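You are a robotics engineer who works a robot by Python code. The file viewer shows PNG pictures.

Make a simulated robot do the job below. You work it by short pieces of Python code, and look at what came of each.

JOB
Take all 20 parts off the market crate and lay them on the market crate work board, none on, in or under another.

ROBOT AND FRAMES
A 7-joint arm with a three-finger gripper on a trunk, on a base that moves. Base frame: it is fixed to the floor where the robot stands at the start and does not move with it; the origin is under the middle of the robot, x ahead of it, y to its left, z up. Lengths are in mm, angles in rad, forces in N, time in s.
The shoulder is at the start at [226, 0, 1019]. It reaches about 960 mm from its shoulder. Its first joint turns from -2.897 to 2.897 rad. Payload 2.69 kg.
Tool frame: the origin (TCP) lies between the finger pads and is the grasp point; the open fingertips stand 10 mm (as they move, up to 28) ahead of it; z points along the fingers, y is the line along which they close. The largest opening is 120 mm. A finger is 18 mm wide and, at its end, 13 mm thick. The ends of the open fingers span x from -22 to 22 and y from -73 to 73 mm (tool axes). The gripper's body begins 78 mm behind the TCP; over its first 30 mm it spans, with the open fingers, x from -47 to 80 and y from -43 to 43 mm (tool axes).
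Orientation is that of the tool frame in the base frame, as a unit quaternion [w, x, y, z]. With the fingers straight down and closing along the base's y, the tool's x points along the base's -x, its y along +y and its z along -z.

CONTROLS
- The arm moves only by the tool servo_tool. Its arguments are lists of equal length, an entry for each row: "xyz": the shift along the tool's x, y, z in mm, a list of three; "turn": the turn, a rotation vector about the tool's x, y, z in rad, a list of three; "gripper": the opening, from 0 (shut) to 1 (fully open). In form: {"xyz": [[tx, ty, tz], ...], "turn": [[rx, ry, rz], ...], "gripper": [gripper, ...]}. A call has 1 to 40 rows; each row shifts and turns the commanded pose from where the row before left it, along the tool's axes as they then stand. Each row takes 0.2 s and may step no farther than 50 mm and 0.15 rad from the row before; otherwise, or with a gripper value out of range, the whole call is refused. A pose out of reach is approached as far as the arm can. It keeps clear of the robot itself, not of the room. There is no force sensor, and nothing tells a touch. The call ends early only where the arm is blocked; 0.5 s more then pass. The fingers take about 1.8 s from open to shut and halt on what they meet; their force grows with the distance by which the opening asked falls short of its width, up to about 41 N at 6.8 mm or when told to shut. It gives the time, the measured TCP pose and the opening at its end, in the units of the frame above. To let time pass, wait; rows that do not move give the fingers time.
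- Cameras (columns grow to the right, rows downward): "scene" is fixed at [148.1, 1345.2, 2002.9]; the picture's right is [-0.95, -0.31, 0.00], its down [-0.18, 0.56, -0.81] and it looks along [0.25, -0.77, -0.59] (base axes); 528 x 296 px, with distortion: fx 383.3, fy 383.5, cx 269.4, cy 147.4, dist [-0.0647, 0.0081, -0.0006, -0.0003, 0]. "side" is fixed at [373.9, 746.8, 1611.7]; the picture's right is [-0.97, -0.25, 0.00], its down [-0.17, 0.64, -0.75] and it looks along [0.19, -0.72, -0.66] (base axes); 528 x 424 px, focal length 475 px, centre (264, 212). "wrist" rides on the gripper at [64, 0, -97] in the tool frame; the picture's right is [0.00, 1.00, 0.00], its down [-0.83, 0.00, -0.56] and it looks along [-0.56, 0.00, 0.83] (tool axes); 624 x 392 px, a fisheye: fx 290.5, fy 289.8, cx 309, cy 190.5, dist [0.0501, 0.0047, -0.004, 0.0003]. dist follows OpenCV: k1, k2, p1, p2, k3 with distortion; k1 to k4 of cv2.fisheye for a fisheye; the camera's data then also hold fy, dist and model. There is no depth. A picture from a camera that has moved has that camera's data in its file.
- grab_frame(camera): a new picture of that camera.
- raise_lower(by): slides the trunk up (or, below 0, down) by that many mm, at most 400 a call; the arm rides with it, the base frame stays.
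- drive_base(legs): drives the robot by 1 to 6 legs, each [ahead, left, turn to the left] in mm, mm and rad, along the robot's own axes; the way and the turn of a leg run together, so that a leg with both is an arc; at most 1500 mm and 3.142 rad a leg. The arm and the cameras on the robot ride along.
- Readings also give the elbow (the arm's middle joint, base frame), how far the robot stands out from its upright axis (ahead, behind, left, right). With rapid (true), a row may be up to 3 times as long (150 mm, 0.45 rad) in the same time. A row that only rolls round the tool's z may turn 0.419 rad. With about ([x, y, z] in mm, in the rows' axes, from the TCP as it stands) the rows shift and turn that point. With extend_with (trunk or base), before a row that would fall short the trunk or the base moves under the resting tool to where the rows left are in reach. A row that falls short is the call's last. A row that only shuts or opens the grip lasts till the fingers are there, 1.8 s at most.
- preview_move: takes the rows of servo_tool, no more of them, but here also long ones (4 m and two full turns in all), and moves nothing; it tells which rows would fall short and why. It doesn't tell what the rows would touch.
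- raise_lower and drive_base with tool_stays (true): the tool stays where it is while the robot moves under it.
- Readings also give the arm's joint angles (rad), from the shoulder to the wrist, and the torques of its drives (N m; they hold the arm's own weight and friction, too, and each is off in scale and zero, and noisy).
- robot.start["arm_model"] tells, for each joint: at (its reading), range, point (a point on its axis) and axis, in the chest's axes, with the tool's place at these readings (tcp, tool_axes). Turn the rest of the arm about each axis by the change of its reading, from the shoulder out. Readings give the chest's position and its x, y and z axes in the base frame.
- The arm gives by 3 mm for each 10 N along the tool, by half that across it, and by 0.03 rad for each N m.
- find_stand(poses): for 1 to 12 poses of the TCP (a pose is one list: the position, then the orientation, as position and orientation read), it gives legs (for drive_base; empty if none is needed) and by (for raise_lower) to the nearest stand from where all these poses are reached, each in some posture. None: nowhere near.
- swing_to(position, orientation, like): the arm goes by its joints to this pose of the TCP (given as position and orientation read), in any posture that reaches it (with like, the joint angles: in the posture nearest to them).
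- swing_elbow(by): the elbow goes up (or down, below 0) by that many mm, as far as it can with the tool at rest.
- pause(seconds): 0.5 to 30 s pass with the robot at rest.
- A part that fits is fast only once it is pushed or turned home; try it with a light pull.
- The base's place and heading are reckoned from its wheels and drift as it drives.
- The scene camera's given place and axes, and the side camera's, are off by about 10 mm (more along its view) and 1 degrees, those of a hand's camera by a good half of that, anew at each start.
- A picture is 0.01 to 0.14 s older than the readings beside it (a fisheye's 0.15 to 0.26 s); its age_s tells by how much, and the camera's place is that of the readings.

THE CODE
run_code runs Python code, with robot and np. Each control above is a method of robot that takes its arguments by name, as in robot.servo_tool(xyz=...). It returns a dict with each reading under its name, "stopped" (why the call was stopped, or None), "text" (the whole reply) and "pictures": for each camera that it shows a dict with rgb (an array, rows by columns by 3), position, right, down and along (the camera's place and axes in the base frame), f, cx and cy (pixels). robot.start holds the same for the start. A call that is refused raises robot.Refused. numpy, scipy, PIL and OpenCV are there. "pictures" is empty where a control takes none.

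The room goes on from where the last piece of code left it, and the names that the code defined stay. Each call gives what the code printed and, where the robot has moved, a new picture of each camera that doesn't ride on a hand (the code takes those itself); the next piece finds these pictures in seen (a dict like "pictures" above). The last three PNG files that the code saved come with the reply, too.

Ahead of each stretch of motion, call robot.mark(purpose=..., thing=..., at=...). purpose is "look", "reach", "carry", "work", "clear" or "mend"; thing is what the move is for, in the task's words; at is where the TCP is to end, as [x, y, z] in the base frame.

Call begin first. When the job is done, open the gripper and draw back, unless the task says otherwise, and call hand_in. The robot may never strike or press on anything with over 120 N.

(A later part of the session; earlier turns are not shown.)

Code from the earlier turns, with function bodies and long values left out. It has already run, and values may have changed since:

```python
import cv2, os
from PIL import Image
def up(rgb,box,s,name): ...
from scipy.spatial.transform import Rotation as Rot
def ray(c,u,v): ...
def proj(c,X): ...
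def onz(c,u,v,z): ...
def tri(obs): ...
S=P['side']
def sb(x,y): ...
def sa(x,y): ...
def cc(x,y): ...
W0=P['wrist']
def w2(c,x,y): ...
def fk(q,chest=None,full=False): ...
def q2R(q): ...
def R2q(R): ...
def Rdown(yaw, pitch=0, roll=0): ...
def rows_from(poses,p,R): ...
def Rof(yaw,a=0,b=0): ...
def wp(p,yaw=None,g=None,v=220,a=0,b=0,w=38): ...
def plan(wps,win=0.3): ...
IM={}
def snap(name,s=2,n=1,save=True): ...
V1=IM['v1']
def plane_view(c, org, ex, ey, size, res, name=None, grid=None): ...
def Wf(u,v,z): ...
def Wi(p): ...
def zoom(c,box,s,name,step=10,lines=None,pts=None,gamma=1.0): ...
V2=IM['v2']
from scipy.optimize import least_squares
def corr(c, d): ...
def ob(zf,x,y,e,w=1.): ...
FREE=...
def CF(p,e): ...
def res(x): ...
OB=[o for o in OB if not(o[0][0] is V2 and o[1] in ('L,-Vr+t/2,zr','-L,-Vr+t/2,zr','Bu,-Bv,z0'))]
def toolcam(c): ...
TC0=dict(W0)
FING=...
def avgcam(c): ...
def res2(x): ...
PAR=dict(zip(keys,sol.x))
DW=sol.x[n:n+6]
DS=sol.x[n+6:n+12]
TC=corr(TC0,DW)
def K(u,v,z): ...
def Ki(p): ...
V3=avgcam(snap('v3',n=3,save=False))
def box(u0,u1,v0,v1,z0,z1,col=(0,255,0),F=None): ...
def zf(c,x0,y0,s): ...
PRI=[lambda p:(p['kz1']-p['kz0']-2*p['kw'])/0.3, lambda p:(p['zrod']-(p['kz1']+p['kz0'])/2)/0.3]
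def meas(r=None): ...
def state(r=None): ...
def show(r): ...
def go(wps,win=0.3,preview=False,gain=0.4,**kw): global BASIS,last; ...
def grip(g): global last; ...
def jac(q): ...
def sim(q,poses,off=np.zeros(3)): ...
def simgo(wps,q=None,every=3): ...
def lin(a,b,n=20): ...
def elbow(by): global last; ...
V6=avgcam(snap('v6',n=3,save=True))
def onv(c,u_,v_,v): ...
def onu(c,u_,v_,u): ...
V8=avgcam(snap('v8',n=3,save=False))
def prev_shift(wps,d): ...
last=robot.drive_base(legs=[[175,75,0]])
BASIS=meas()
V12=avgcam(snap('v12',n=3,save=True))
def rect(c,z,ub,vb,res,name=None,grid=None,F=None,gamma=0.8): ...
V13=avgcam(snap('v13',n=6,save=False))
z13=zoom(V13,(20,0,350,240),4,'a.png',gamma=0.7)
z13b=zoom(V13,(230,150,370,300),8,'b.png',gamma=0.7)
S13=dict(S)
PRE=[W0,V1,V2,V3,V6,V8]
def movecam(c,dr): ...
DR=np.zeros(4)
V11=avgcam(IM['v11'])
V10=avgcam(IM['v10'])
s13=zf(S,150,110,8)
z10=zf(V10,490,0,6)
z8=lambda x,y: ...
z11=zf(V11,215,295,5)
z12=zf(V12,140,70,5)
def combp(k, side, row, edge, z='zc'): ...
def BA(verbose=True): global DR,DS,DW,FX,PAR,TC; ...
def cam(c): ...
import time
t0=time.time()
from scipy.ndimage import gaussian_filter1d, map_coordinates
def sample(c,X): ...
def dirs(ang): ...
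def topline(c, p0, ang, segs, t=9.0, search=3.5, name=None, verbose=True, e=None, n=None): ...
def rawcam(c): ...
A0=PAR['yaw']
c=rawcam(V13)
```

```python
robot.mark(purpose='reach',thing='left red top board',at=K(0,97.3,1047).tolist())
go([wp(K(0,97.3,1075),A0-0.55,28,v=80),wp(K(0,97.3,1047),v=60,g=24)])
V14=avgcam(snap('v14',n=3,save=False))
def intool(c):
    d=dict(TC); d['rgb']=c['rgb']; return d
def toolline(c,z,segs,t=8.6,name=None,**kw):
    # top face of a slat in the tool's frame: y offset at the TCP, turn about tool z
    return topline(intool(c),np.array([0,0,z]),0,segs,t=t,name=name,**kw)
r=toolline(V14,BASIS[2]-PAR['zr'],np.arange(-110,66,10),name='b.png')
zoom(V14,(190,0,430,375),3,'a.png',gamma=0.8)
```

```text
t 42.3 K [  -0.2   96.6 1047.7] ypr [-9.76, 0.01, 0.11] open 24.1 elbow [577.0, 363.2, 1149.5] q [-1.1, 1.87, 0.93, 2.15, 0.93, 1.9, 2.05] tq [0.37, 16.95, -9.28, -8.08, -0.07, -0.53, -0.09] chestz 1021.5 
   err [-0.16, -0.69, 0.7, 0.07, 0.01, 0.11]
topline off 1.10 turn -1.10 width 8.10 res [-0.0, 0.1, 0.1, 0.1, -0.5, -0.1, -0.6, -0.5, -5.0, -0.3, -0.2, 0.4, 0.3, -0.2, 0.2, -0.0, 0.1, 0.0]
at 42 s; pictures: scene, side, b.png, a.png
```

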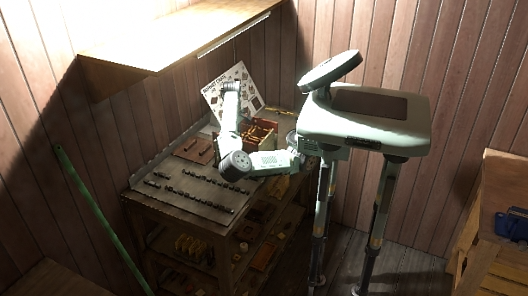

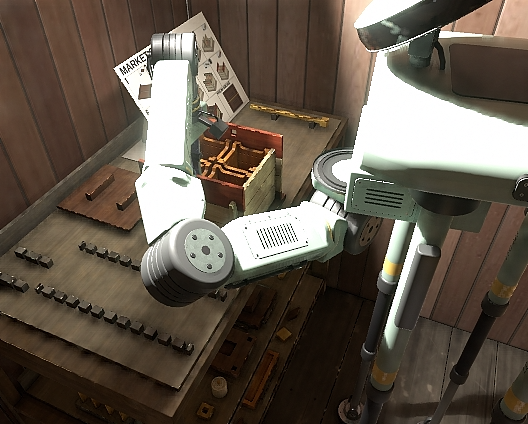

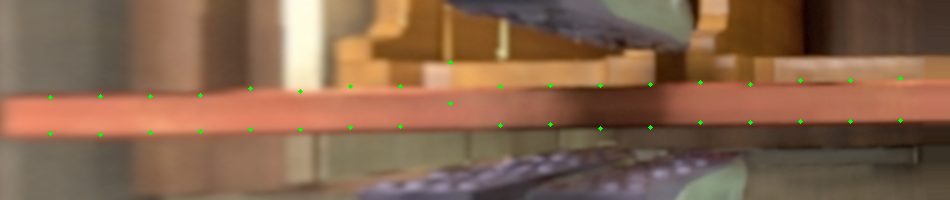

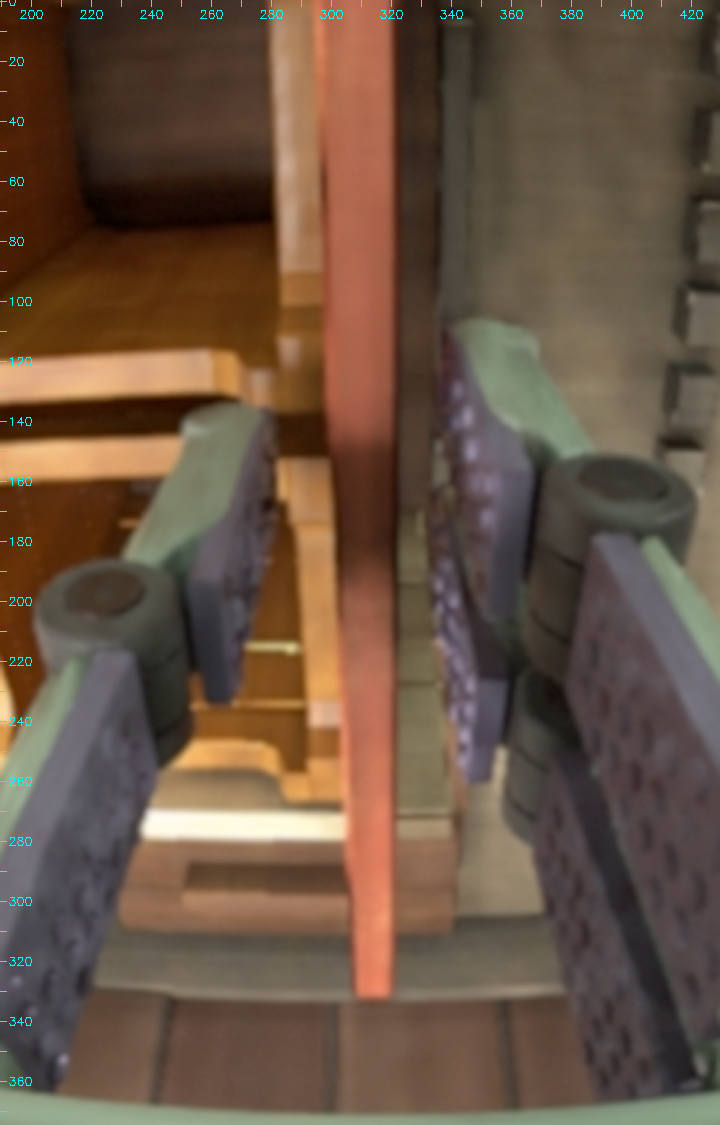

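```python
def rel(du=0,dv=0,dz=0,dyaw=0,**kw):
    b=Ki(BASIS[:3]); return wp(K(b[0]+du,b[1]+dv,b[2]+dz),BASIS[3]+dyaw,**kw)
go([rel(dv=1.1,dyaw=0.55,g=14)],win=0.1,gain=0)
grip(0)
V15=avgcam(snap('v15',n=3,save=False))
r=toolline(V15,BASIS[2]-PAR['zr'],[-110,-100,-90,-80,-70,-60,-50,-40,30,40,50,60])
robot.mark(purpose='carry',thing='left red top board',at=K(215,279,912).tolist())
go([rel(dz=30,v=35)],gain=0.2)
V16=avgcam(snap('v16',n=3,save=False))
r=toolline(V16,6,[-110,-100,-90,-80,-70,-60,-50,-40,30,40,50,60],name='b.png')
a_=cv2.resize(np.hstack([V15['rgb'][:,130:440],V16['rgb'][:,130:440]]),None,fx=2,fy=2,interpolation=cv2.INTER_CUBIC); Image.fromarray(a_).save('a.png')
```

```text
t 42.8 K [   0.2   97.5 1046.8] ypr [-9.29, 0.01, 0.11] open 14.0 elbow [575.6, 363.0, 1150.1] q [-1.1, 1.87, 0.93, 2.15, 0.93, 1.9, 2.05] tq [0.23, 16.49, -9.81, -8.35, -0.15, -0.43, 0.04] chestz 1021.5 
   err [0.27, -0.65, -0.48, -0.04, 0.01, 0.11]
t 43.6 K [   0.1   97.7 1046.7] ypr [-9.29, 0.01, 0.11] open 9.3 elbow [575.6, 363.0, 1150.1] q [-1.1, 1.87, 0.93, 2.15, 0.93, 1.9, 2.05] tq [0.69, 17.99, -9.98, -8.44, -0.29, -0.52, -0.05] chestz 1021.5 
topline off -0.23 turn 0.24 width 8.65 res [0.5, 0.5, 0.1, -0.0, -0.0, -0.1, -0.6, -0.6, 0.0, 0.0, 0.2, -0.4]
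t 45.1 K [  -0.8   97.6 1077.7] ypr [-9.29, 0.01, 0.11] open 9.3 elbow [573.5, 352.4, 1166.3] q [-1.09, 1.92, 0.88, 2.08, 0.89, 1.93, 2.06] tq [1.02, 18.11, -9.99, -9.34, -0.33, -0.47, -0.06] chestz 1021.3 
   err [-0.77, -0.51, 0.42, -0.04, 0.01, 0.11]
topline off -0.18 turn 0.31 width 8.90 res [0.4, 0.2, -0.0, -0.0, -0.2, -0.4, -0.6, 0.1, 0.0, -2.4, 0.1, -0.0]
at 45 s; pictures: scene, side, b.png, a.png
```

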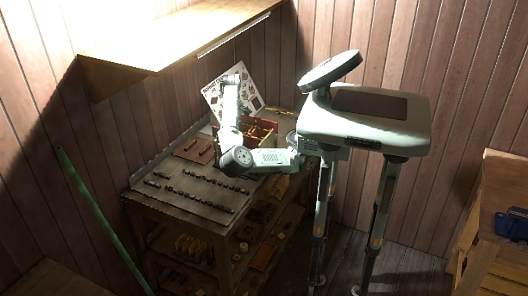

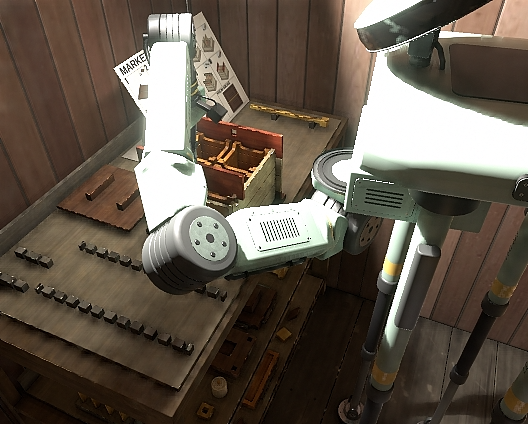

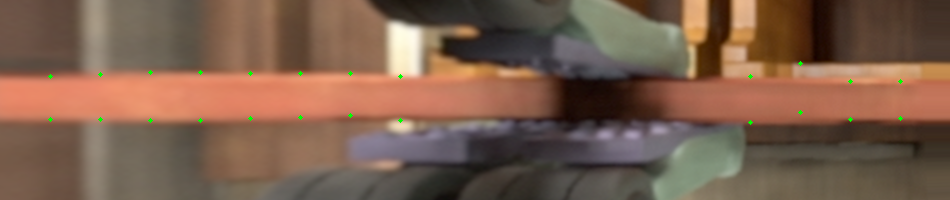

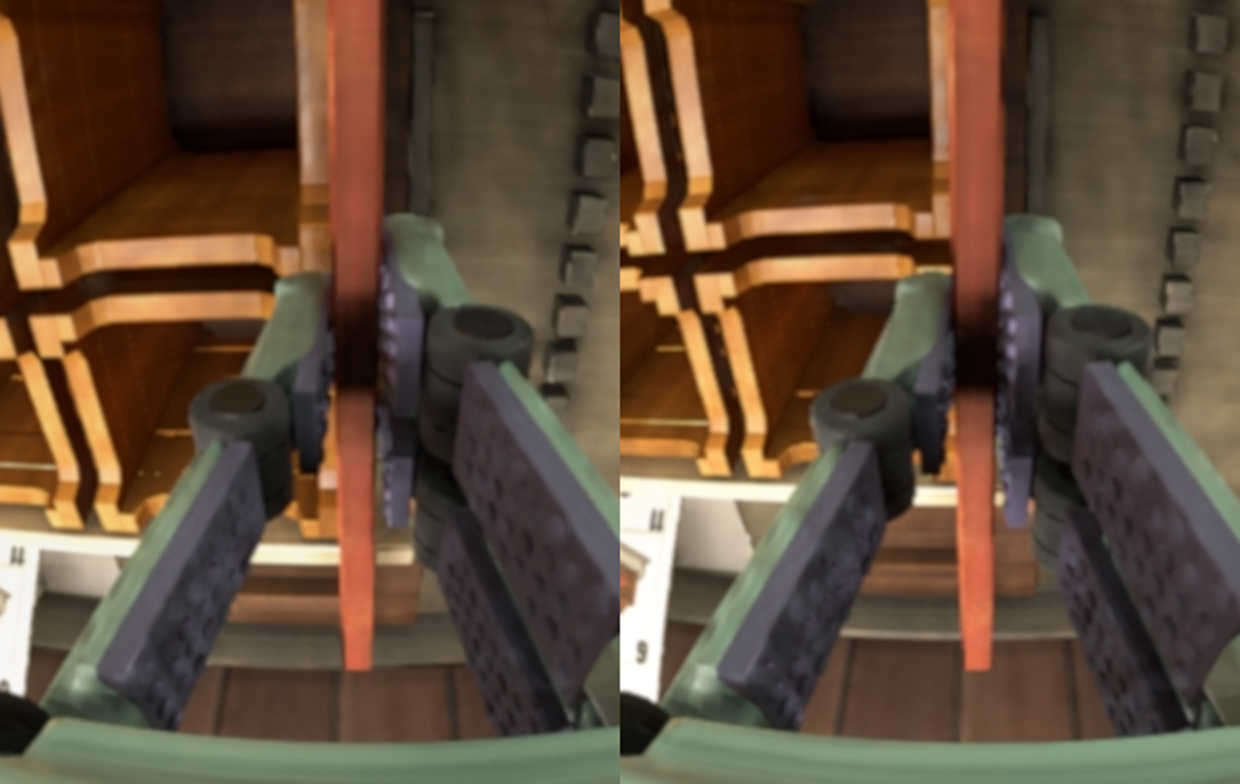

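```python
CB=dict(o=K(PAR['cu'],PAR['cv'],0),yaw=PAR['yaw']+np.degrees(PAR['cy_']),z0=851.5,zc=866.3,sw=10.6,cd=65,bd=7.7,pit=30.0)
def Cb(a,b,z):
    e,n=dirs(CB['yaw']); return CB['o']+a*e+b*n+[0,0,z]
def Cbi(p):
    e,n=dirs(CB['yaw']); d=np.array(p)-CB['o']; return np.array([d@e,d@n,p[2]])
def slot(k): return (k-5.5)*CB['pit']
AC=CB['yaw']
go([wp(K(70,190,1085),A0+42),wp(Cb(slot(11)-25,-10,1060),AC+80),wp(Cb(slot(11),0,1000),AC+90),wp(Cb(slot(11),0,955),v=150),wp(Cb(slot(11),0,936),v=70)],win=0.4)
H=avgcam(snap('h',n=4,save=True))
```

```text
t 49.0 K [215.6 281.4 936.5] ypr [81.24, -0.4, 0.11] open 9.3 elbow [616.9, 338.7, 1136.4] q [-0.98, 1.9, 1.54, 1.46, 1.25, 1.64, 1.23] tq [-0.25, 27.7, -13.61, -5.71, -0.1, -0.57, -0.08] chestz 1021.4 
   err [-0.17, 0.74, 0.5, -0.01, -0.4, 0.11]
at 49 s; pictures: scene, side, h.png
```

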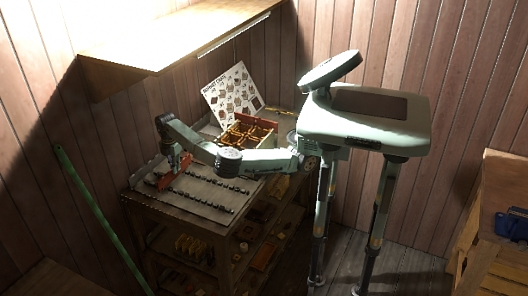

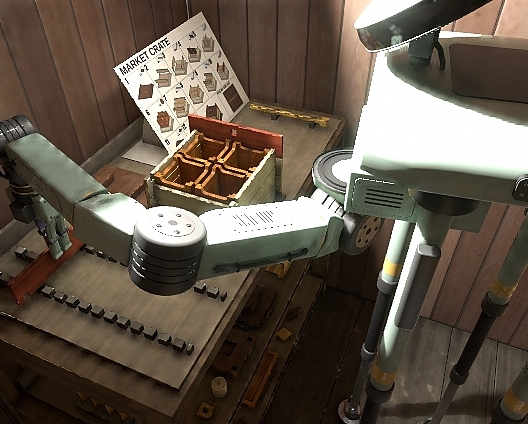

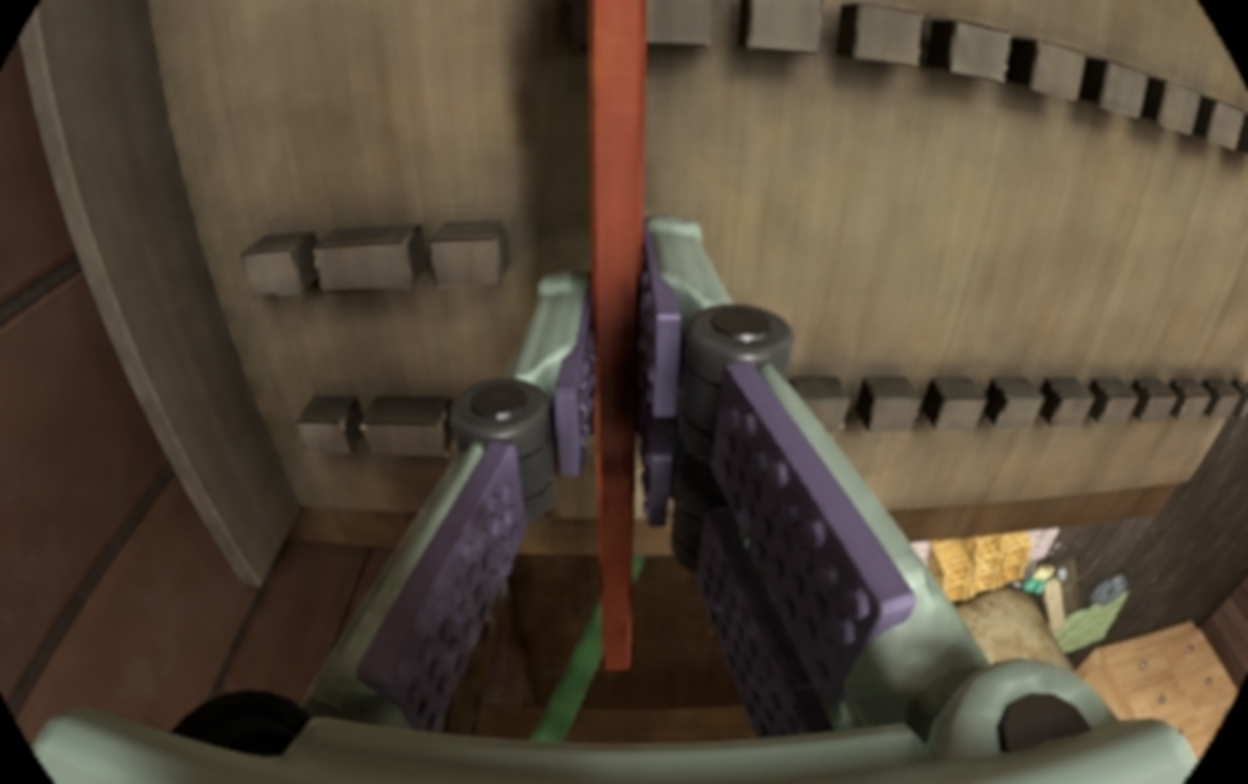

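```python
from scipy.ndimage import gaussian_filter
def blocks():
    B=[]
    for row in (-1,1):
        for k in range(-1,12):
            a0=slot(k)+CB['sw']/2; a1=slot(k+1)-CB['sw']/2
            if k==-1: a0=a1-CB.get('ew',5.5)
            if k==11: a1=a0+CB.get('ew',5.5)
            B.append(dict(b=(a0,a1,row*CB['cd']-CB['bd'],row*CB['cd']+CB['bd'],CB['z0'],CB['zc']),row=row,k=k))
    return B
def faces(b,cp,F=None,Fi=None):
    F=F or Cb; Fi=Fi or Cbi
    a0,a1,b0,b1,z0,z1=b; q=Fi(cp); out={}
    out['top']=[F(a0,b0,z1),F(a1,b0,z1),F(a1,b1,z1),F(a0,b1,z1)]
    a=a0 if q[0]<a0 else a1 if q[0]>a1 else None
    if a is not None: out['side']=[F(a,b0,z0),F(a,b1,z0),F(a,b1,z1),F(a,b0,z1)]
    v=b0 if q[1]<b0 else b1 if q[1]>b1 else None
    if v is not None: out['front']=[F(a0,v,z0),F(a1,v,z0),F(a1,v,z1),F(a0,v,z1)]
    out['foot']=[F(a0,b0,z0),F(a1,b0,z0),F(a1,b1,z0),F(a0,b1,z0)]
    return {k:np.array(v) for k,v in out.items()}
def dens(P,n=4): return np.concatenate([P[i]+np.linspace(0,1,n,endpoint=False)[:,None]*(P[(i+1)%len(P)]-P[i]) for i in range(len(P))])
SS=4
def raster(uv,x0,y0,w,h):
    m=np.zeros((h*SS*2,w*SS*2),np.uint8)
    pts=((uv-[x0,y0]+.5)*SS*2-.5)
    cv2.fillPoly(m,[np.round(pts*16).astype(np.int32)],255,cv2.LINE_8,4)
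    return cv2.resize(m,(w*SS,h*SS),interpolation=cv2.INTER_AREA).astype(np.float32)/255
def gripmask(opening=9):
    m=np.zeros((392,624),np.uint8); d=(opening-9)*1.25
    Lp=np.array([(296,128),(264,134),(250,184),(222,192),(220,232),(140,345),(20,345),(0,392),(312,392),(312,128)],float); Lp[:6,0]-=d
    Rp=np.array([(312,104),(353,104),(368,146),(400,156),(402,192),(495,325),(540,325),(600,360),(624,392),(312,392)],float); Rp[1:6,0]+=d
    cv2.fillPoly(m,[Lp.astype(np.int32),Rp.astype(np.int32)],1)
    yy,xx=np.mgrid[:392,:624]; m[np.hypot(xx-309,yy-190.5)>335]=1
    return m
def boxmask(c,b,F=None,m=None,dil=5):
    F=F or Cb; a0,a1,b0,b1,z0,z1=b; t=np.zeros((392,624),np.uint8)
    for P in ([(a0,b0,z1),(a1,b0,z1),(a1,b1,z1),(a0,b1,z1)],[(a0,b0,z0),(a0,b1,z0),(a0,b1,z1),(a0,b0,z1)],[(a1,b0,z0),(a1,b1,z0),(a1,b1,z1),(a1,b0,z1)],[(a0,b0,z0),(a1,b0,z0),(a1,b0,z1),(a0,b0,z1)],[(a0,b1,z0),(a1,b1,z0),(a1,b1,z1),(a0,b1,z1)]):
        cv2.fillPoly(t,[np.round(proj(c,dens(np.array([F(*p) for p in P]),12))).astype(np.int32)],1)
    t=cv2.dilate(t,np.ones((dil,dil),np.uint8))
    return t if m is None else np.maximum(m,t)
def track(c,B,occ,rad=4,sig=1.0,maxlat=200):
    img=c['rgb'].astype(np.float32); out=[]
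    FS=[{k:proj(c,dens(P)) for k,P in faces(b['b'],c['position']).items()} for b in B]
    cq=Cbi(c['position']); dist=[np.hypot((b['b'][0]+b['b'][1])/2-cq[0],(b['b'][2]+b['b'][3])/2-cq[1]) for b in B]
    for i,b in enumerate(B):
        if abs((b['b'][0]+b['b'][1])/2-cq[0])>maxlat: continue
        al=np.concatenate(list(FS[i].values())); M=rad+8
        x0,y0=np.floor(al.min(0)).astype(int)-M; x1,y1=np.ceil(al.max(0)).astype(int)+M; w,h=x1-x0,y1-y0
        if x1<0 or y1<0 or x0>624 or y0>392 or w>200 or h>200: continue
        nb=[j for j in range(len(B)) if B[j]['row']==b['row'] and abs(B[j]['k']-b['k'])<=1]
        nb.sort(key=lambda j:dist[j]); cover=np.zeros((h*SS,w*SS),np.float32); basis=[]; halo=np.zeros_like(cover)
        for j in nb:
            for k in ('top','front','side'):
                if k in FS[j]:
                    m=np.clip(raster(FS[j][k],x0,y0,w,h)-cover,0,1); cover+=m; basis.append(m)
                    if j==i: own=m if k=='top' else own+m
            halo+=raster(FS[j]['foot'],x0,y0,w,h)
        basis.append(cv2.GaussianBlur(halo,(0,0),4*SS)*(1-cover))
        basis=np.stack([cv2.GaussianBlur(m,(0,0),sig*SS) for m in basis],-1)
        roi=cv2.dilate((own[SS//2::SS,SS//2::SS]>0.3).astype(np.uint8),np.ones((7,7),np.uint8))
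        ys,xs=np.nonzero(roi); n0=len(ys); X,Y=xs+x0,ys+y0
        ok=(X>=0)&(X<624)&(Y>=0)&(Y<392); ok[ok]=occ[Y[ok],X[ok]]==0
        if ok.sum()<0.55*n0 or ok.sum()<60: continue
        xs,ys,X,Y=xs[ok],ys[ok],X[ok],Y[ok]; I=img[Y,X]
        ex=np.stack([np.ones(len(xs)),(xs-w/2)/w,(ys-h/2)/h],1)
        def cost(dx,dy):
            A=np.hstack([basis[ys*SS+SS//2-dy,xs*SS+SS//2-dx],ex]).astype(np.float64)
            N=A.T@A+np.diag([0.05]*basis.shape[2]+[0,1,1]); r=A.T@I
            return (I*I).sum()-(np.linalg.solve(N,r)*r).sum()
        g=[(cost(dx,dy),dx,dy) for dx in range(-rad*SS,rad*SS+1,SS) for dy in range(-rad*SS,rad*SS+1,SS)]
        _,bx,by=min(g)
        _,bx,by=min((cost(bx+dx,by+dy),bx+dx,by+dy) for dx in range(-3,4) for dy in range(-3,4))
        c0=cost(bx,by); cx=[cost(bx-2,by),cost(bx+2,by)]; cy=[cost(bx,by-2),cost(bx,by+2)]
        kx=max(sum(cx)-2*c0,1e-6); ky=max(sum(cy)-2*c0,1e-6)
        dx=(bx+np.clip((cx[0]-cx[1])/kx,-1,1)-.5)/SS; dy=(by+np.clip((cy[0]-cy[1])/ky,-1,1)-.5)/SS
        a0,a1,b0,b1,z0,z1=b['b']; Xc=Cb((a0+a1)/2,(b0+b1)/2,z1-4)
        # weights from the sharpness of the minimum
        sx=np.hypot(0.12,0.05*np.sqrt(c0/kx)); sy=np.hypot(0.2,0.05*np.sqrt(c0/ky))
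        out.append(dict(X=Xc,uv=proj(c,Xc)[0]+[dx,dy],s=(sx,sy),d=(dx,dy),b=b,c0=c0,n=len(xs)))
    return out
def posecam(img,s):
    R=Rof(*s[3:6]); d=dict(TC); d['rgb']=img; d['position']=s[:3]+R@TC['position']
    for k in ('right','down','along'): d[k]=R@TC[k]
    return d
def locate(img,s0,occf,B=None,name=None,verbose=True,maxlat=200):
    s0=np.array(s0[:6]); s=s0.copy(); B=B or blocks()
    for rad in (4,2,1):
        c=posecam(img,s); occ=occf(c); T=track(c,B,occ,rad,maxlat=maxlat)
        X=np.array([t['X'] for t in T]); UV=np.array([t['uv'] for t in T]); SG=np.array([t['s'] for t in T])
        f=lambda x: np.r_[((proj(posecam(img,x),X)-UV)/SG).ravel(),(x-s0)/[3,3,2,1,.3,.3]]
        sol=least_squares(f,s,loss='cauchy',f_scale=2); s=sol.x
    r=(proj(posecam(img,s),X)-UV)
    if verbose>1:
        for t,ri in zip(T,r): print(t['b']['row'],t['b']['k'],np.round(ri,2).tolist(),np.round(t['s'],2).tolist())
    if verbose: print('n',len(T),'rms',np.round(np.sqrt((r**2).mean(0)),2).tolist(),'true-minus-assumed',np.round(np.r_[Cbi(s[:3])-Cbi(s0[:3]),s[3:]-s0[3:]],2).tolist())
    if name:
        c=posecam(img,s); L=[]
        for t in T:
            P=faces(t['b']['b'],c['position'])['top']; L+=[(P[i],P[(i+1)%4]) for i in range(4)]
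        c['rgb']=np.where(occ[...,None]>0,img//2,img).astype(np.uint8); zoom(c,(0,0,624,300),2,name,lines=L,gamma=0.75)
    return s,T
def heldmask(c):
    m=gripmask(9); m[:,290:328]=1; return m
t0=time.time()
s,T=locate(H['rgb'],BASIS,heldmask,name='a.png',verbose=2); print(time.time()-t0)
s12,T=locate(V12['rgb'],np.r_[V12['tcp'],81.24,0,0],lambda c:gripmask(50),name='b.png',verbose=2,maxlat=260)
```

```text
-1 4 [0.1, -0.15] [0.13, 0.22]
-1 5 [-0.05, -0.13] [0.13, 0.22]
-1 6 [-0.05, -0.07] [0.13, 0.23]
-1 7 [-0.07, 0.05] [0.14, 0.23]
-1 8 [0.25, -0.33] [0.16, 0.25]
-1 9 [-0.02, 0.28] [0.15, 0.22]
1 4 [-0.27, 0.77] [0.13, 0.22]
1 5 [-0.12, 0.7] [0.14, 0.23]
1 6 [0.13, 0.01] [0.15, 0.24]
1 7 [0.23, -0.3] [0.18, 0.34]
n 10 rms [0.16, 0.38] true-minus-assumed [-0.87, -0.4, 1.02, 0.34, -0.38, -0.11]
0.881913423538208
-1 -1 [-0.4, 0.37] [0.19, 0.32]
-1 0 [0.12, -0.07] [0.13, 0.21]
-1 1 [-0.08, 0.09] [0.13, 0.21]
-1 2 [0.59, 0.05] [0.14, 0.22]
-1 3 [-0.03, -0.21] [0.14, 0.22]
-1 4 [0.03, -0.12] [0.13, 0.21]
-1 5 [-0.13, 0.11] [0.14, 0.22]
-1 6 [0.06, 0.02] [0.14, 0.21]
-1 7 [0.08, -0.25] [0.18, 0.23]
-1 8 [-0.65, -0.1] [0.22, 0.24]
-1 9 [0.33, -0.11] [0.16, 0.24]
-1 10 [-0.05, 1.01] [0.17, 0.24]
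-1 11 [-0.04, 1.17] [0.13, 0.23]
1 -1 [0.08, -1.61] [0.31, 0.42]
1 0 [-0.04, 1.63] [0.15, 0.23]
n 15 rms [0.27, 0.73] true-minus-assumed [-0.24, 0.06, -0.06, 0.15, 0.02, -0.48]
at 49 s; pictures: a.png, b.png
```

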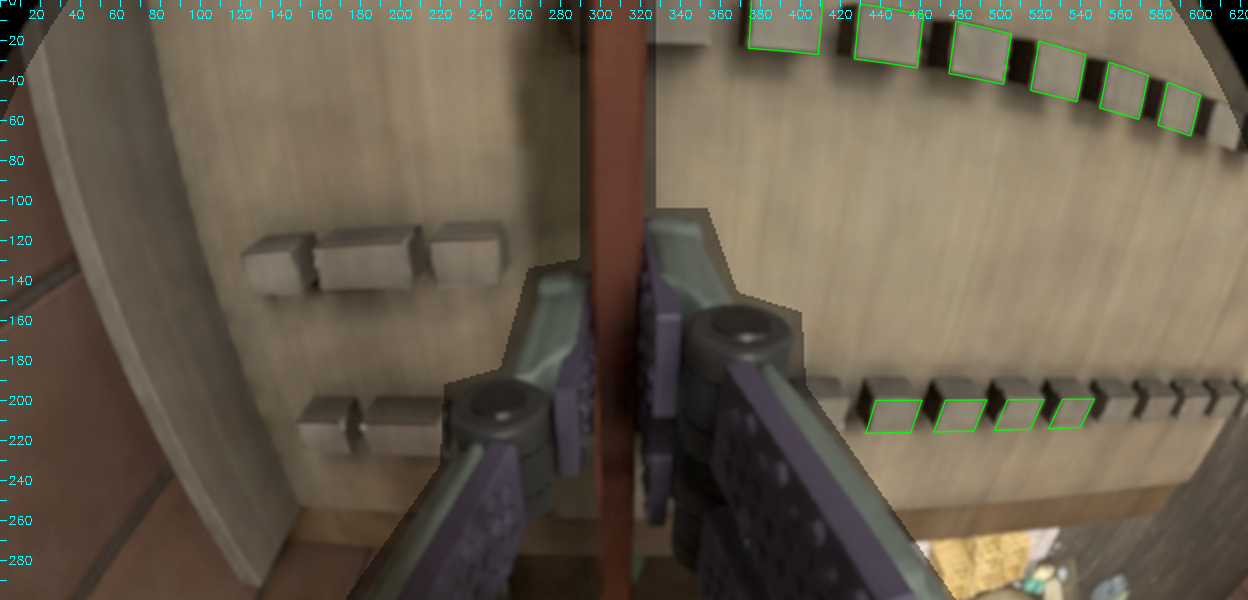

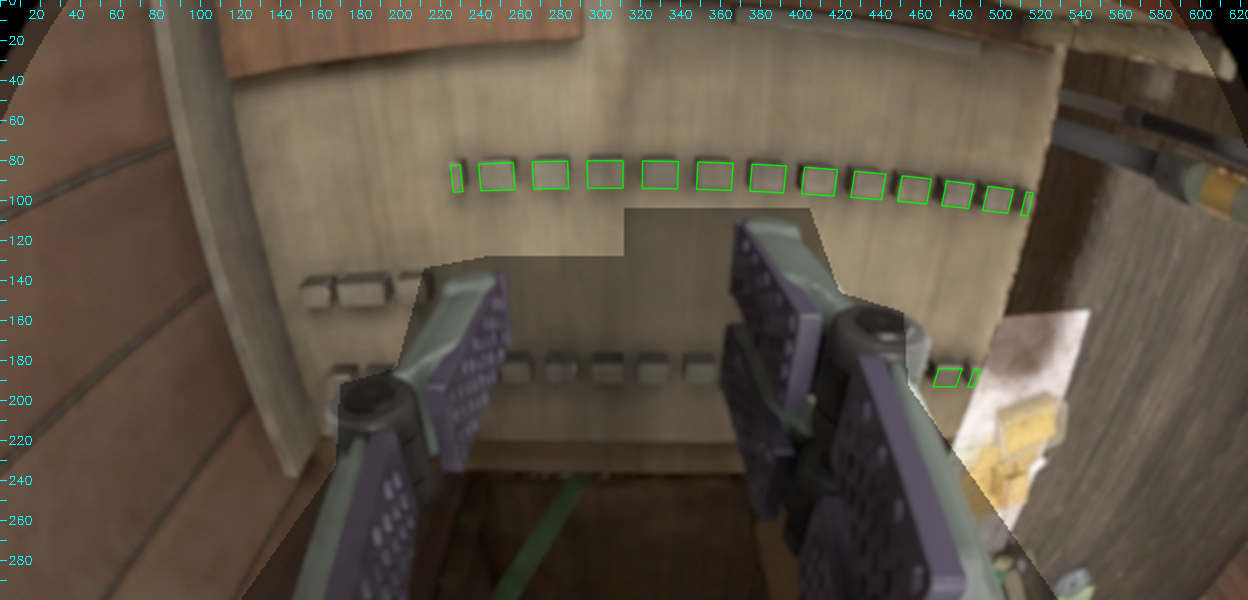

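```python
HSEG=[-110,-100,-90,-80,-70,-60,-50,-40,30,40,50,60]
def slaterr(s,line,zbot,k,x0=0):
    R=Rof(*s[3:6]); out=[]
    for x in (x0+65,x0-65):
        out.append(Cbi(s[:3]+R@np.array([x,line[0]+x*np.tan(np.radians(line[1])),zbot])))
    out=np.array(out); out[:,0]-=slot(k); return out
ln=toolline(H,6,HSEG)
E=slaterr(s,ln,60.7,11); print(np.round(E,2).tolist())
def relC(da=0,db=0,dz=0,dyaw=0,base=None,**kw):
    B_=BASIS if base is None else base
    b=Cbi(B_[:3]); return wp(Cb(b[0]+da,b[1]+db,b[2]+dz),B_[3]+dyaw,a=B_[4],b=B_[5],**kw)
da=-E[:,0].mean(); zb_=E[:,2].mean()
go([relC(da=da,dz=-4,v=25),relC(da=da,dz=CB['zc']-4-zb_,v=25)],win=0.2,gain=0)
H2=avgcam(snap('h2',n=3,save=False))
s2,T=locate(H2['rgb'],BASIS,heldmask,name='a.png')
ln=toolline(H2,6,HSEG); print(np.round(slaterr(s2,ln,60.7,11),2).tolist())
Image.fromarray(cv2.resize(np.hstack([H['rgb'][:,230:390],H2['rgb'][:,230:390]]),None,fx=3,fy=3,interpolation=cv2.INTER_CUBIC)).save('b.png')
```

```text
topline off 0.20 turn 0.50 width 8.40 res [0.0, -0.0, -0.0, -0.6, 0.1, -0.5, -0.5, 0.2, 0.0, 0.0, -0.0, -0.0]
[[-1.25, -64.53, 875.91], [-0.88, 65.47, 877.14]]
t 50.3 K [216.3 282.  922.8] ypr [81.33, -0.4, 0.11] open 9.3 elbow [619.5, 340.1, 1131.3] q [-0.98, 1.88, 1.56, 1.47, 1.27, 1.62, 1.23] tq [0.01, 27.78, -14.02, -5.57, -0.18, -0.65, 0.02] chestz 1021.4 
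   err [-0.46, 1.06, 0.83, 0.08, -0.24, 0.07]
n 10 rms [0.22, 0.39] true-minus-assumed [-0.57, -1.12, 1.39, 0.16, -0.61, -0.09]
topline off 0.17 turn 0.48 width 8.50 res [0.1, 0.0, -0.2, -0.7, 0.3, -0.4, -0.3, 0.2, 0.0, -0.0, -0.0, 0.0]
[[-0.05, -65.0, 861.79], [0.68, 64.99, 863.54]]
at 50 s; pictures: scene, side, a.png, b.png
```

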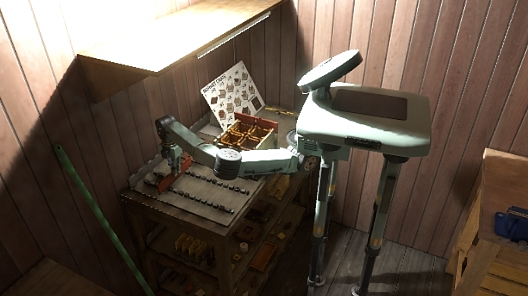

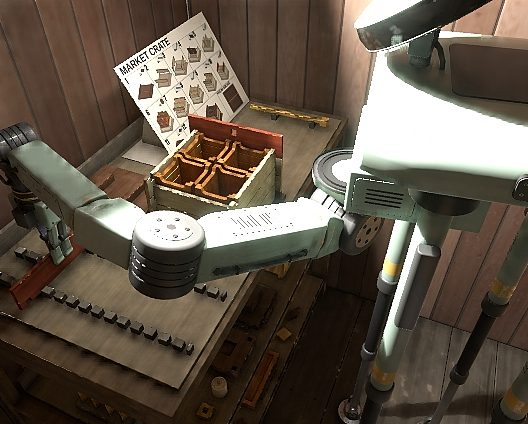

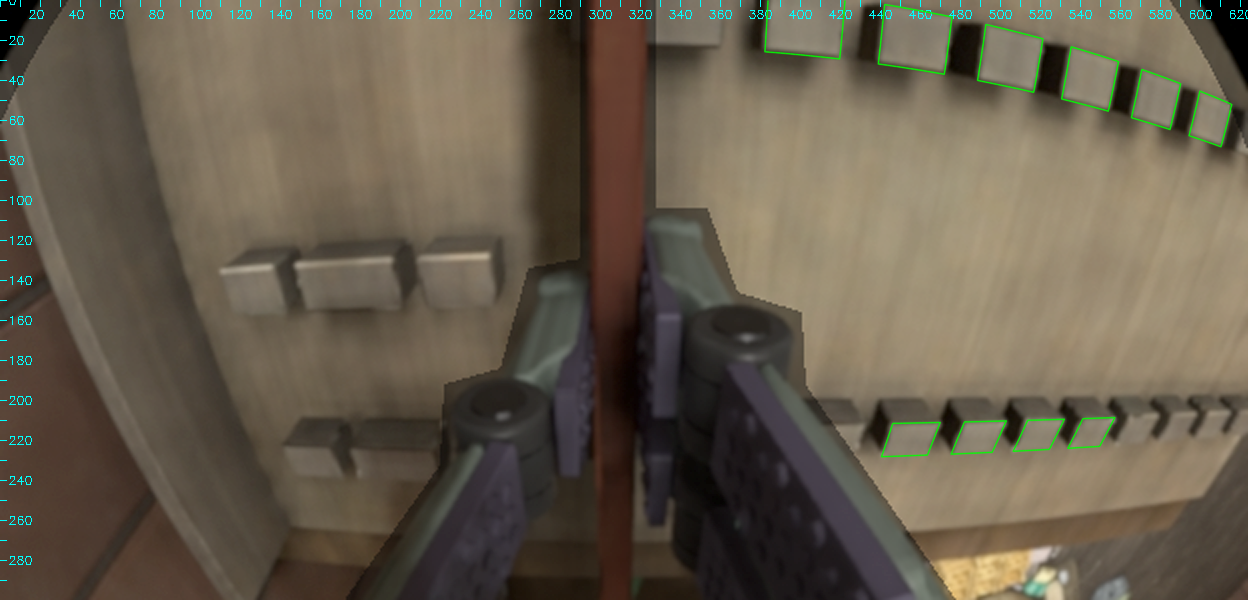

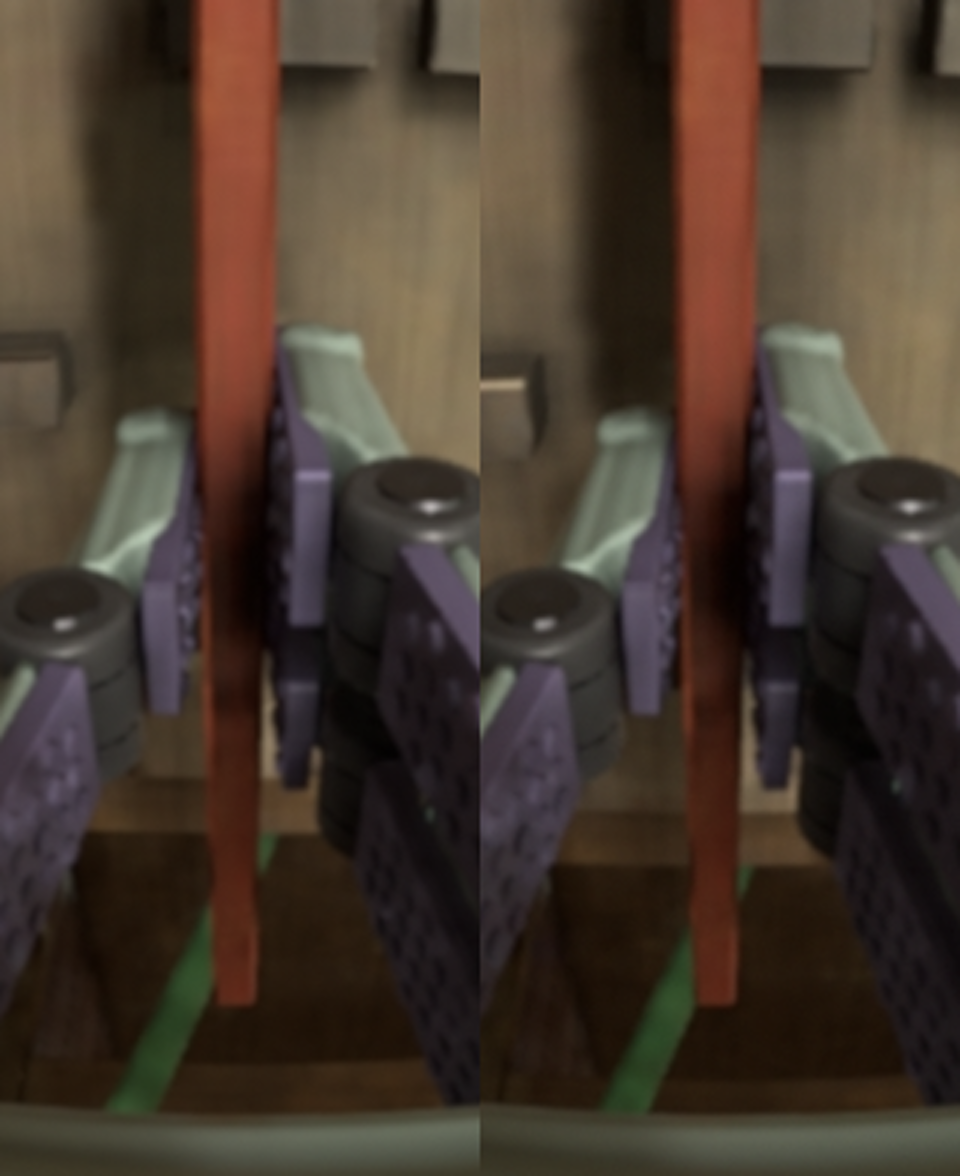

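```python
go([relC(dz=-11,v=30)],win=0.2,gain=0)
H3=avgcam(snap('h3',n=3,save=False))
s3,T=locate(H3['rgb'],BASIS,heldmask); print(np.round(slaterr(s3,(0,0.38),60.7,11),2).tolist())
robot.mark(purpose='clear',thing='left red top board',at=(BASIS[:3]+[0,0,40]).tolist())
grip(20)
H4=avgcam(snap('h4',n=3,save=False))
toolline(H4,6,HSEG)
Image.fromarray(cv2.resize(np.hstack([H3['rgb'][:,230:390],H4['rgb'][:,230:390]]),None,fx=3,fy=3,interpolation=cv2.INTER_CUBIC)).save('b.png')
```

```text
t 51.2 K [216.1 281.9 912.4] ypr [81.24, -0.06, 0.25] open 9.3 elbow [617.9, 342.8, 1126.6] q [-0.98, 1.87, 1.56, 1.48, 1.28, 1.61, 1.22] tq [0.91, 26.55, -13.08, -4.78, -0.18, -0.72, -0.08] chestz 1021.5 
   err [-0.64, 0.93, 1.43, -0.01, 0.1, 0.2]
n 10 rms [0.14, 0.24] true-minus-assumed [-0.86, -0.3, 2.41, 0.25, -0.41, -0.08]
[[0.03, -64.4, 852.05], [0.33, 65.6, 853.33]]
t 51.8 K [214.5 280.3 912.6] ypr [81.4, -0.11, -0.4] open 20.0 elbow [617.7, 342.3, 1124.8] q [-0.99, 1.87, 1.56, 1.49, 1.28, 1.6, 1.22] tq [0.48, 28.65, -12.84, -4.82, -0.07, -0.54, -0.14] chestz 1021.4 
topline off 0.49 turn 0.31 width 8.40 res [-0.3, 0.3, 0.7, -0.0, 0.0, -0.0, -0.0, -0.4, 0.0, -0.1, 0.1, -0.9]
at 52 s; pictures: scene, side, b.png
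```

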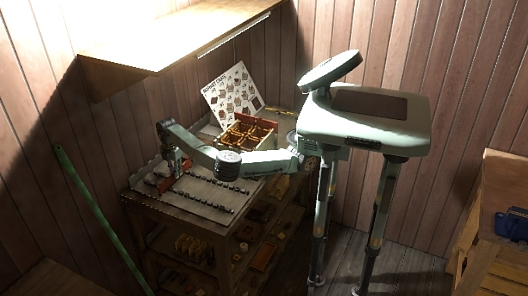

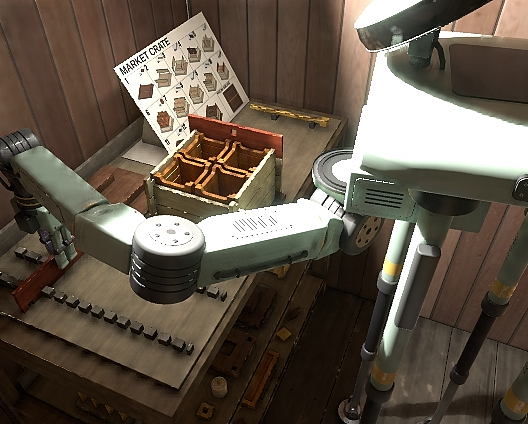

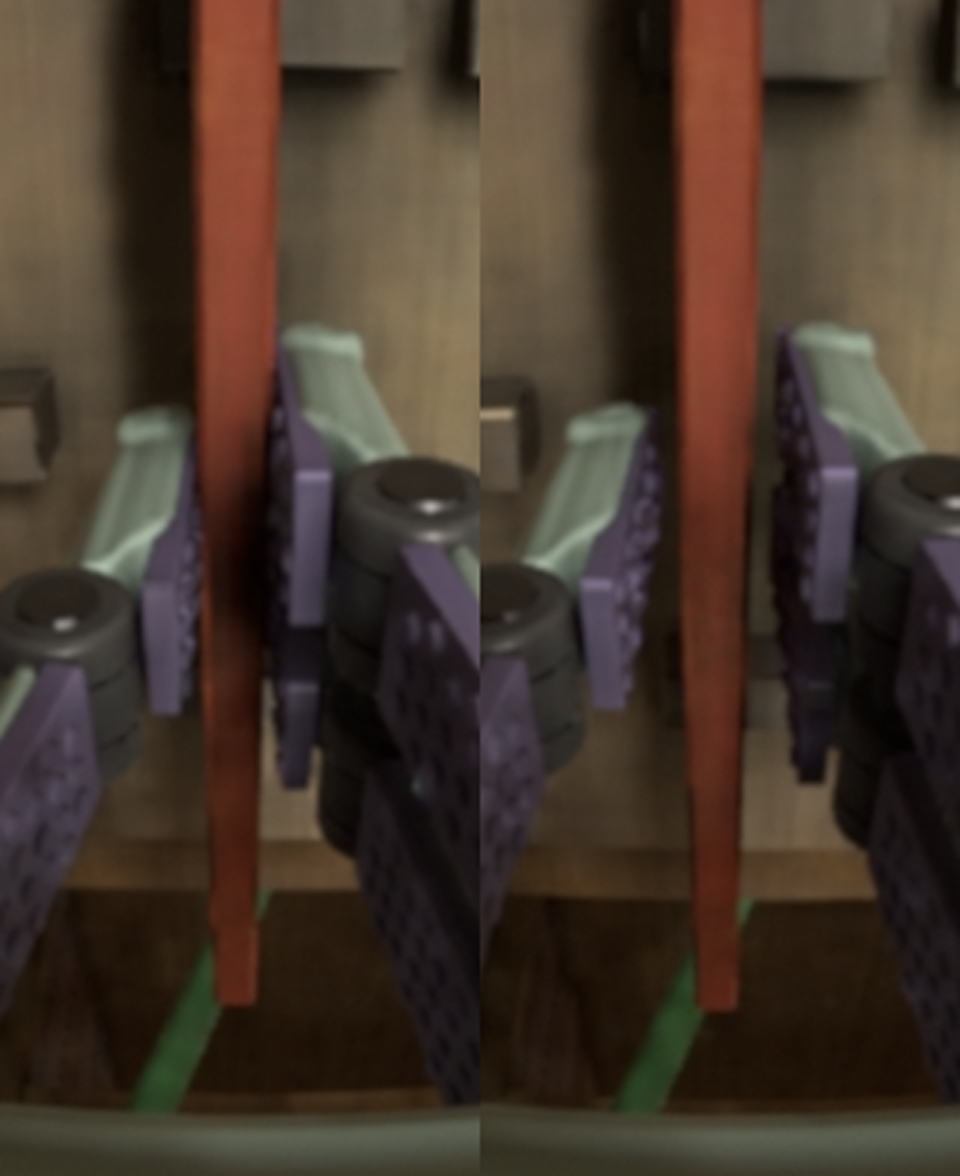

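```python
HT=0.38
def toolfix(ln,dz,g,kyaw=0.5,v=60):
    # waypoint that centres the fingers on a line measured in the tool frame
    R=Rof(*BASIS[3:6]); p=BASIS[:3]+R[:,1]*ln[0]+[0,0,dz]
    return wp(p,BASIS[3]-kyaw*(ln[1]-HT),g,v=v)
robot.mark(purpose='reach',thing='right red top board',at=K(0,-98,1047).tolist())
go([relC(dz=45,v=130),wp(Cb(130,-50,1060),AC+70,26),wp(K(60,60,1095),A0+25),wp(K(0,-98,1092),A0),wp(K(0,-98,1078),A0,v=80)],win=0.4)
c=avgcam(snap('g',n=3,save=False))
ln=toolline(c,BASIS[2]-PAR['zr'],np.arange(-110,66,10),name='b.png')
zoom(c,(100,0,520,375),3,'a.png',gamma=0.8)
```

```text
t 55.8 K [   0.2  -98.9 1078.7] ypr [-9.18, -0.2, 0.36] open 25.2 elbow [684.4, 198.8, 1200.7] q [-0.51, 2.04, 1.02, 1.97, 0.9, 1.83, 1.62] tq [0.84, 16.6, -10.56, -9.02, -0.15, -0.58, -0.01] chestz 1021.4 
   err [0.25, -0.88, 0.7, 0.1, -0.2, 0.36]
topline off 0.23 turn -0.16 width 8.40 res [-0.0, 0.0, -0.0, -0.0, -0.9, 0.2, 0.1, -0.1, -0.5, 0.6, 0.1, 0.2, -0.5, 0.6, -0.5, -0.4, -0.4, 0.0]
at 56 s; pictures: scene, side, b.png, a.png
```

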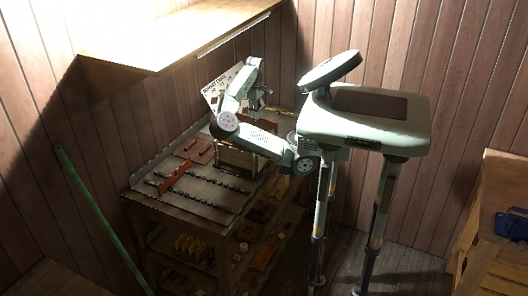

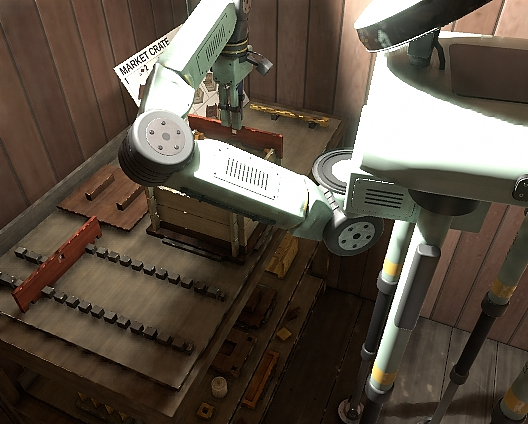

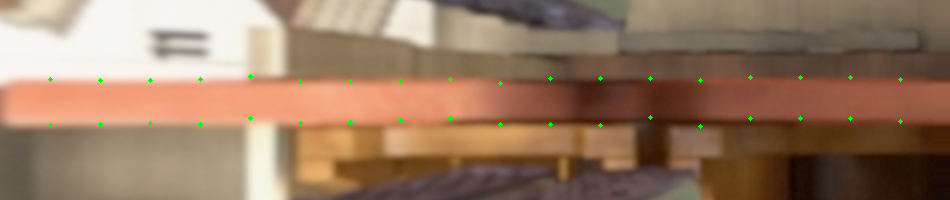

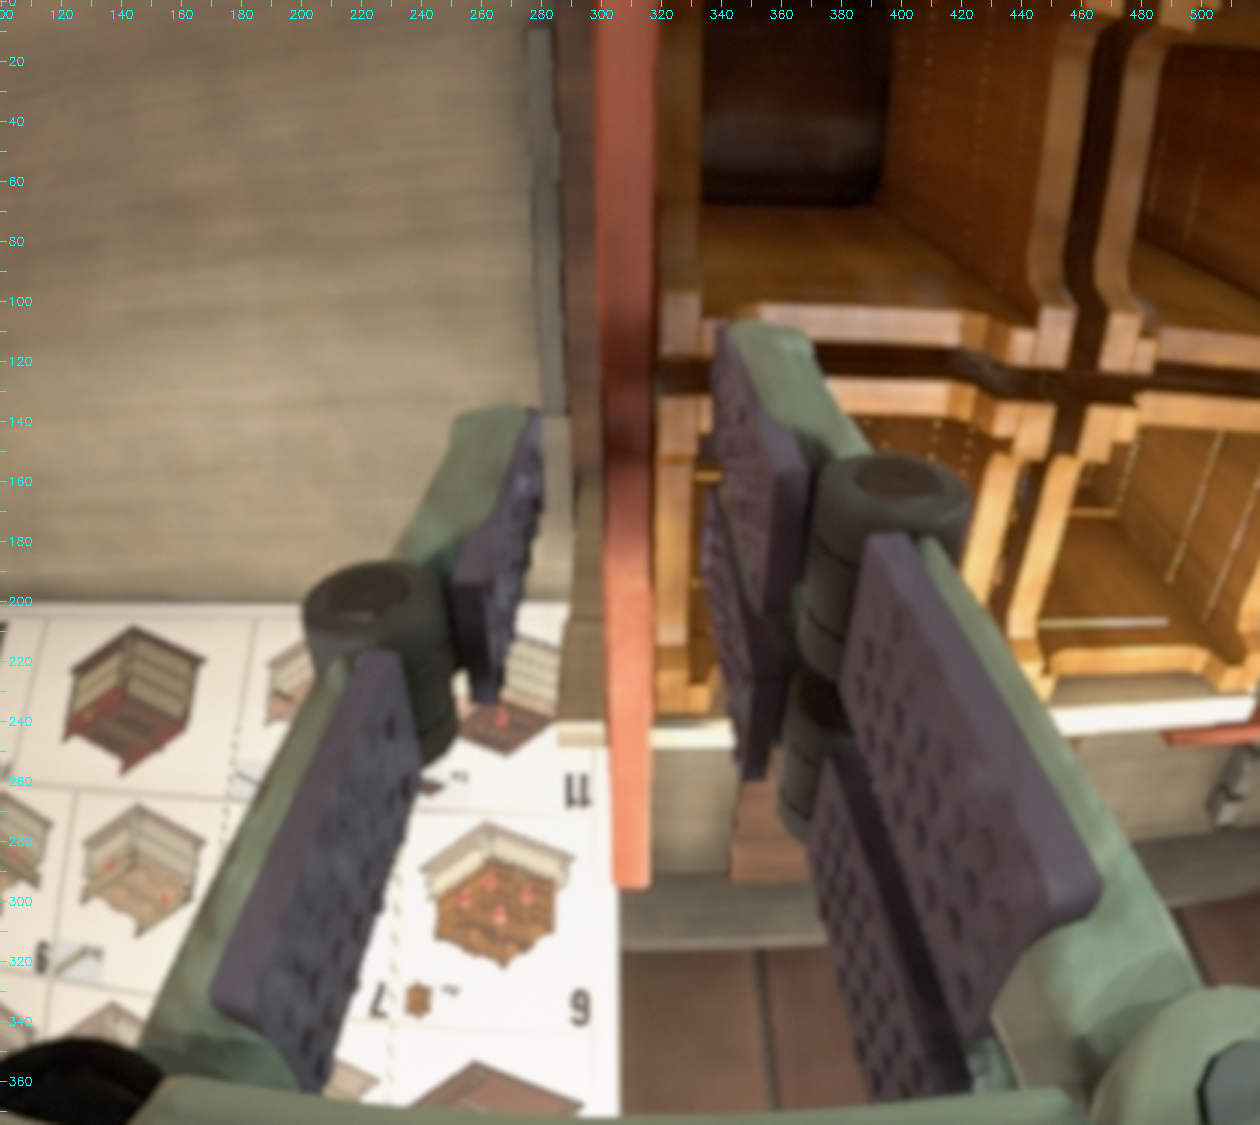

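```python
PLACED=[(11,54.7,0)]
def occ_rack(c):
    m=heldmask(c)
    for k,h,b0 in PLACED: m=boxmask(c,(slot(k)-5,slot(k)+5,b0-120,b0+120,CB['z0'],CB['z0']+h+1),m=m)
    return m
def close_on(ln_pre,dz,ztop,segs,gopen=22,name='b.png',t=8.6):
    go([toolfix(ln_pre,dz,gopen)],win=0.2)
    c=avgcam(snap('g2',n=3,save=False))
    ln=toolline(c,BASIS[2]-ztop,segs,name=name,t=t)
    assert abs(ln[0])<2.5 and abs(ln[1])<2.5
    if abs(ln[0])>0.45 or abs(ln[1]-HT)>0.8: go([toolfix(ln,0,14)],win=0.1,gain=0)
    grip(0)
    return c
close_on(ln,1047-BASIS[2],PAR['zr'],np.arange(-110,66,10))
assert 7<last['opening']<11
robot.mark(purpose='carry',thing='right red top board',at=Cb(slot(10),0,912).tolist())
go([rel(dz=25,v=40),rel(dz=42,v=90),wp(K(30,60,1095),A0+25),wp(K(90,200,1085),A0+58),wp(Cb(slot(10)-15,-8,1050),AC+84),wp(Cb(slot(10),0,1000),AC+90),wp(Cb(slot(10),0,955),v=150),wp(Cb(slot(10),0,934),v=70)],win=0.4)
H=avgcam(snap('h',n=4,save=False))
s,T=locate(H['rgb'],BASIS,occ_rack,name='a.png')
ln=toolline(H,6,HSEG)
E=slaterr(s,(0,HT),60.7,10); print(np.round(E,2).tolist())
```

```text
t 56.9 K [  -1.1  -98.8 1047.3] ypr [-9.06, 0.12, 0.11] open 22.0 elbow [691.9, 207.2, 1187.7] q [-0.52, 2.0, 1.06, 2.04, 0.95, 1.78, 1.6] tq [0.12, 16.61, -10.6, -7.88, -0.08, -0.61, -0.08] chestz 1021.4 
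   err [-1.18, -0.67, 0.3, -0.09, 0.12, 0.11]
topline off -0.83 turn -0.08 width 8.90 res [0.0, -0.1, -0.0, -0.0, -0.0, -0.8, 0.0, 0.1, 0.1, 0.3, 0.2, 0.1, -0.6, -0.1, -0.0, 0.3, -0.1, -0.6]
t 57.8 K [   0.6 -100.5 1046.4] ypr [-8.6, 0.02, 0.23] open 13.9 elbow [693.5, 204.7, 1186.9] q [-0.52, 2.0, 1.06, 2.04, 0.94, 1.78, 1.59] tq [0.02, 16.88, -10.43, -8.57, -0.06, -0.61, -0.05] chestz 1021.4 
   err [0.99, -1.32, -0.72, 0.17, 0.02, 0.23]
t 58.7 K [   0.8 -100.6 1046.5] ypr [-8.6, -0.12, -0.11] open 9.1 elbow [693.5, 204.7, 1186.9] q [-0.52, 2.0, 1.06, 2.04, 0.95, 1.78, 1.59] tq [0.46, 17.7, -10.86, -8.78, -0.17, -0.58, -0.02] chestz 1021.4 
t 63.4 K [185.4 281.2 933.6] ypr [81.4, 0.17, 0.15] open 9.1 elbow [600.6, 360.0, 1116.9] q [-1.06, 1.83, 1.44, 1.58, 1.31, 1.7, 1.18] tq [0.45, 26.74, -14.45, -4.17, -0.13, -0.61, -0.05] chestz 1019.9 
   err [-0.34, 0.85, -0.4, 0.15, 0.17, 0.15]
n 11 rms [0.26, 0.65] true-minus-assumed [0.71, -2.17, 2.75, -0.02, -0.64, -0.28]
topline off 0.09 turn 0.43 width 8.65 res [0.0, -0.0, 0.1, 0.2, -0.5, -0.0, -0.3, -0.5, -0.0, 0.1, -0.3, 0.1]
[[0.43, -66.23, 875.25], [1.18, 63.77, 876.54]]
at 63 s; pictures: scene, side, b.png, a.png
```

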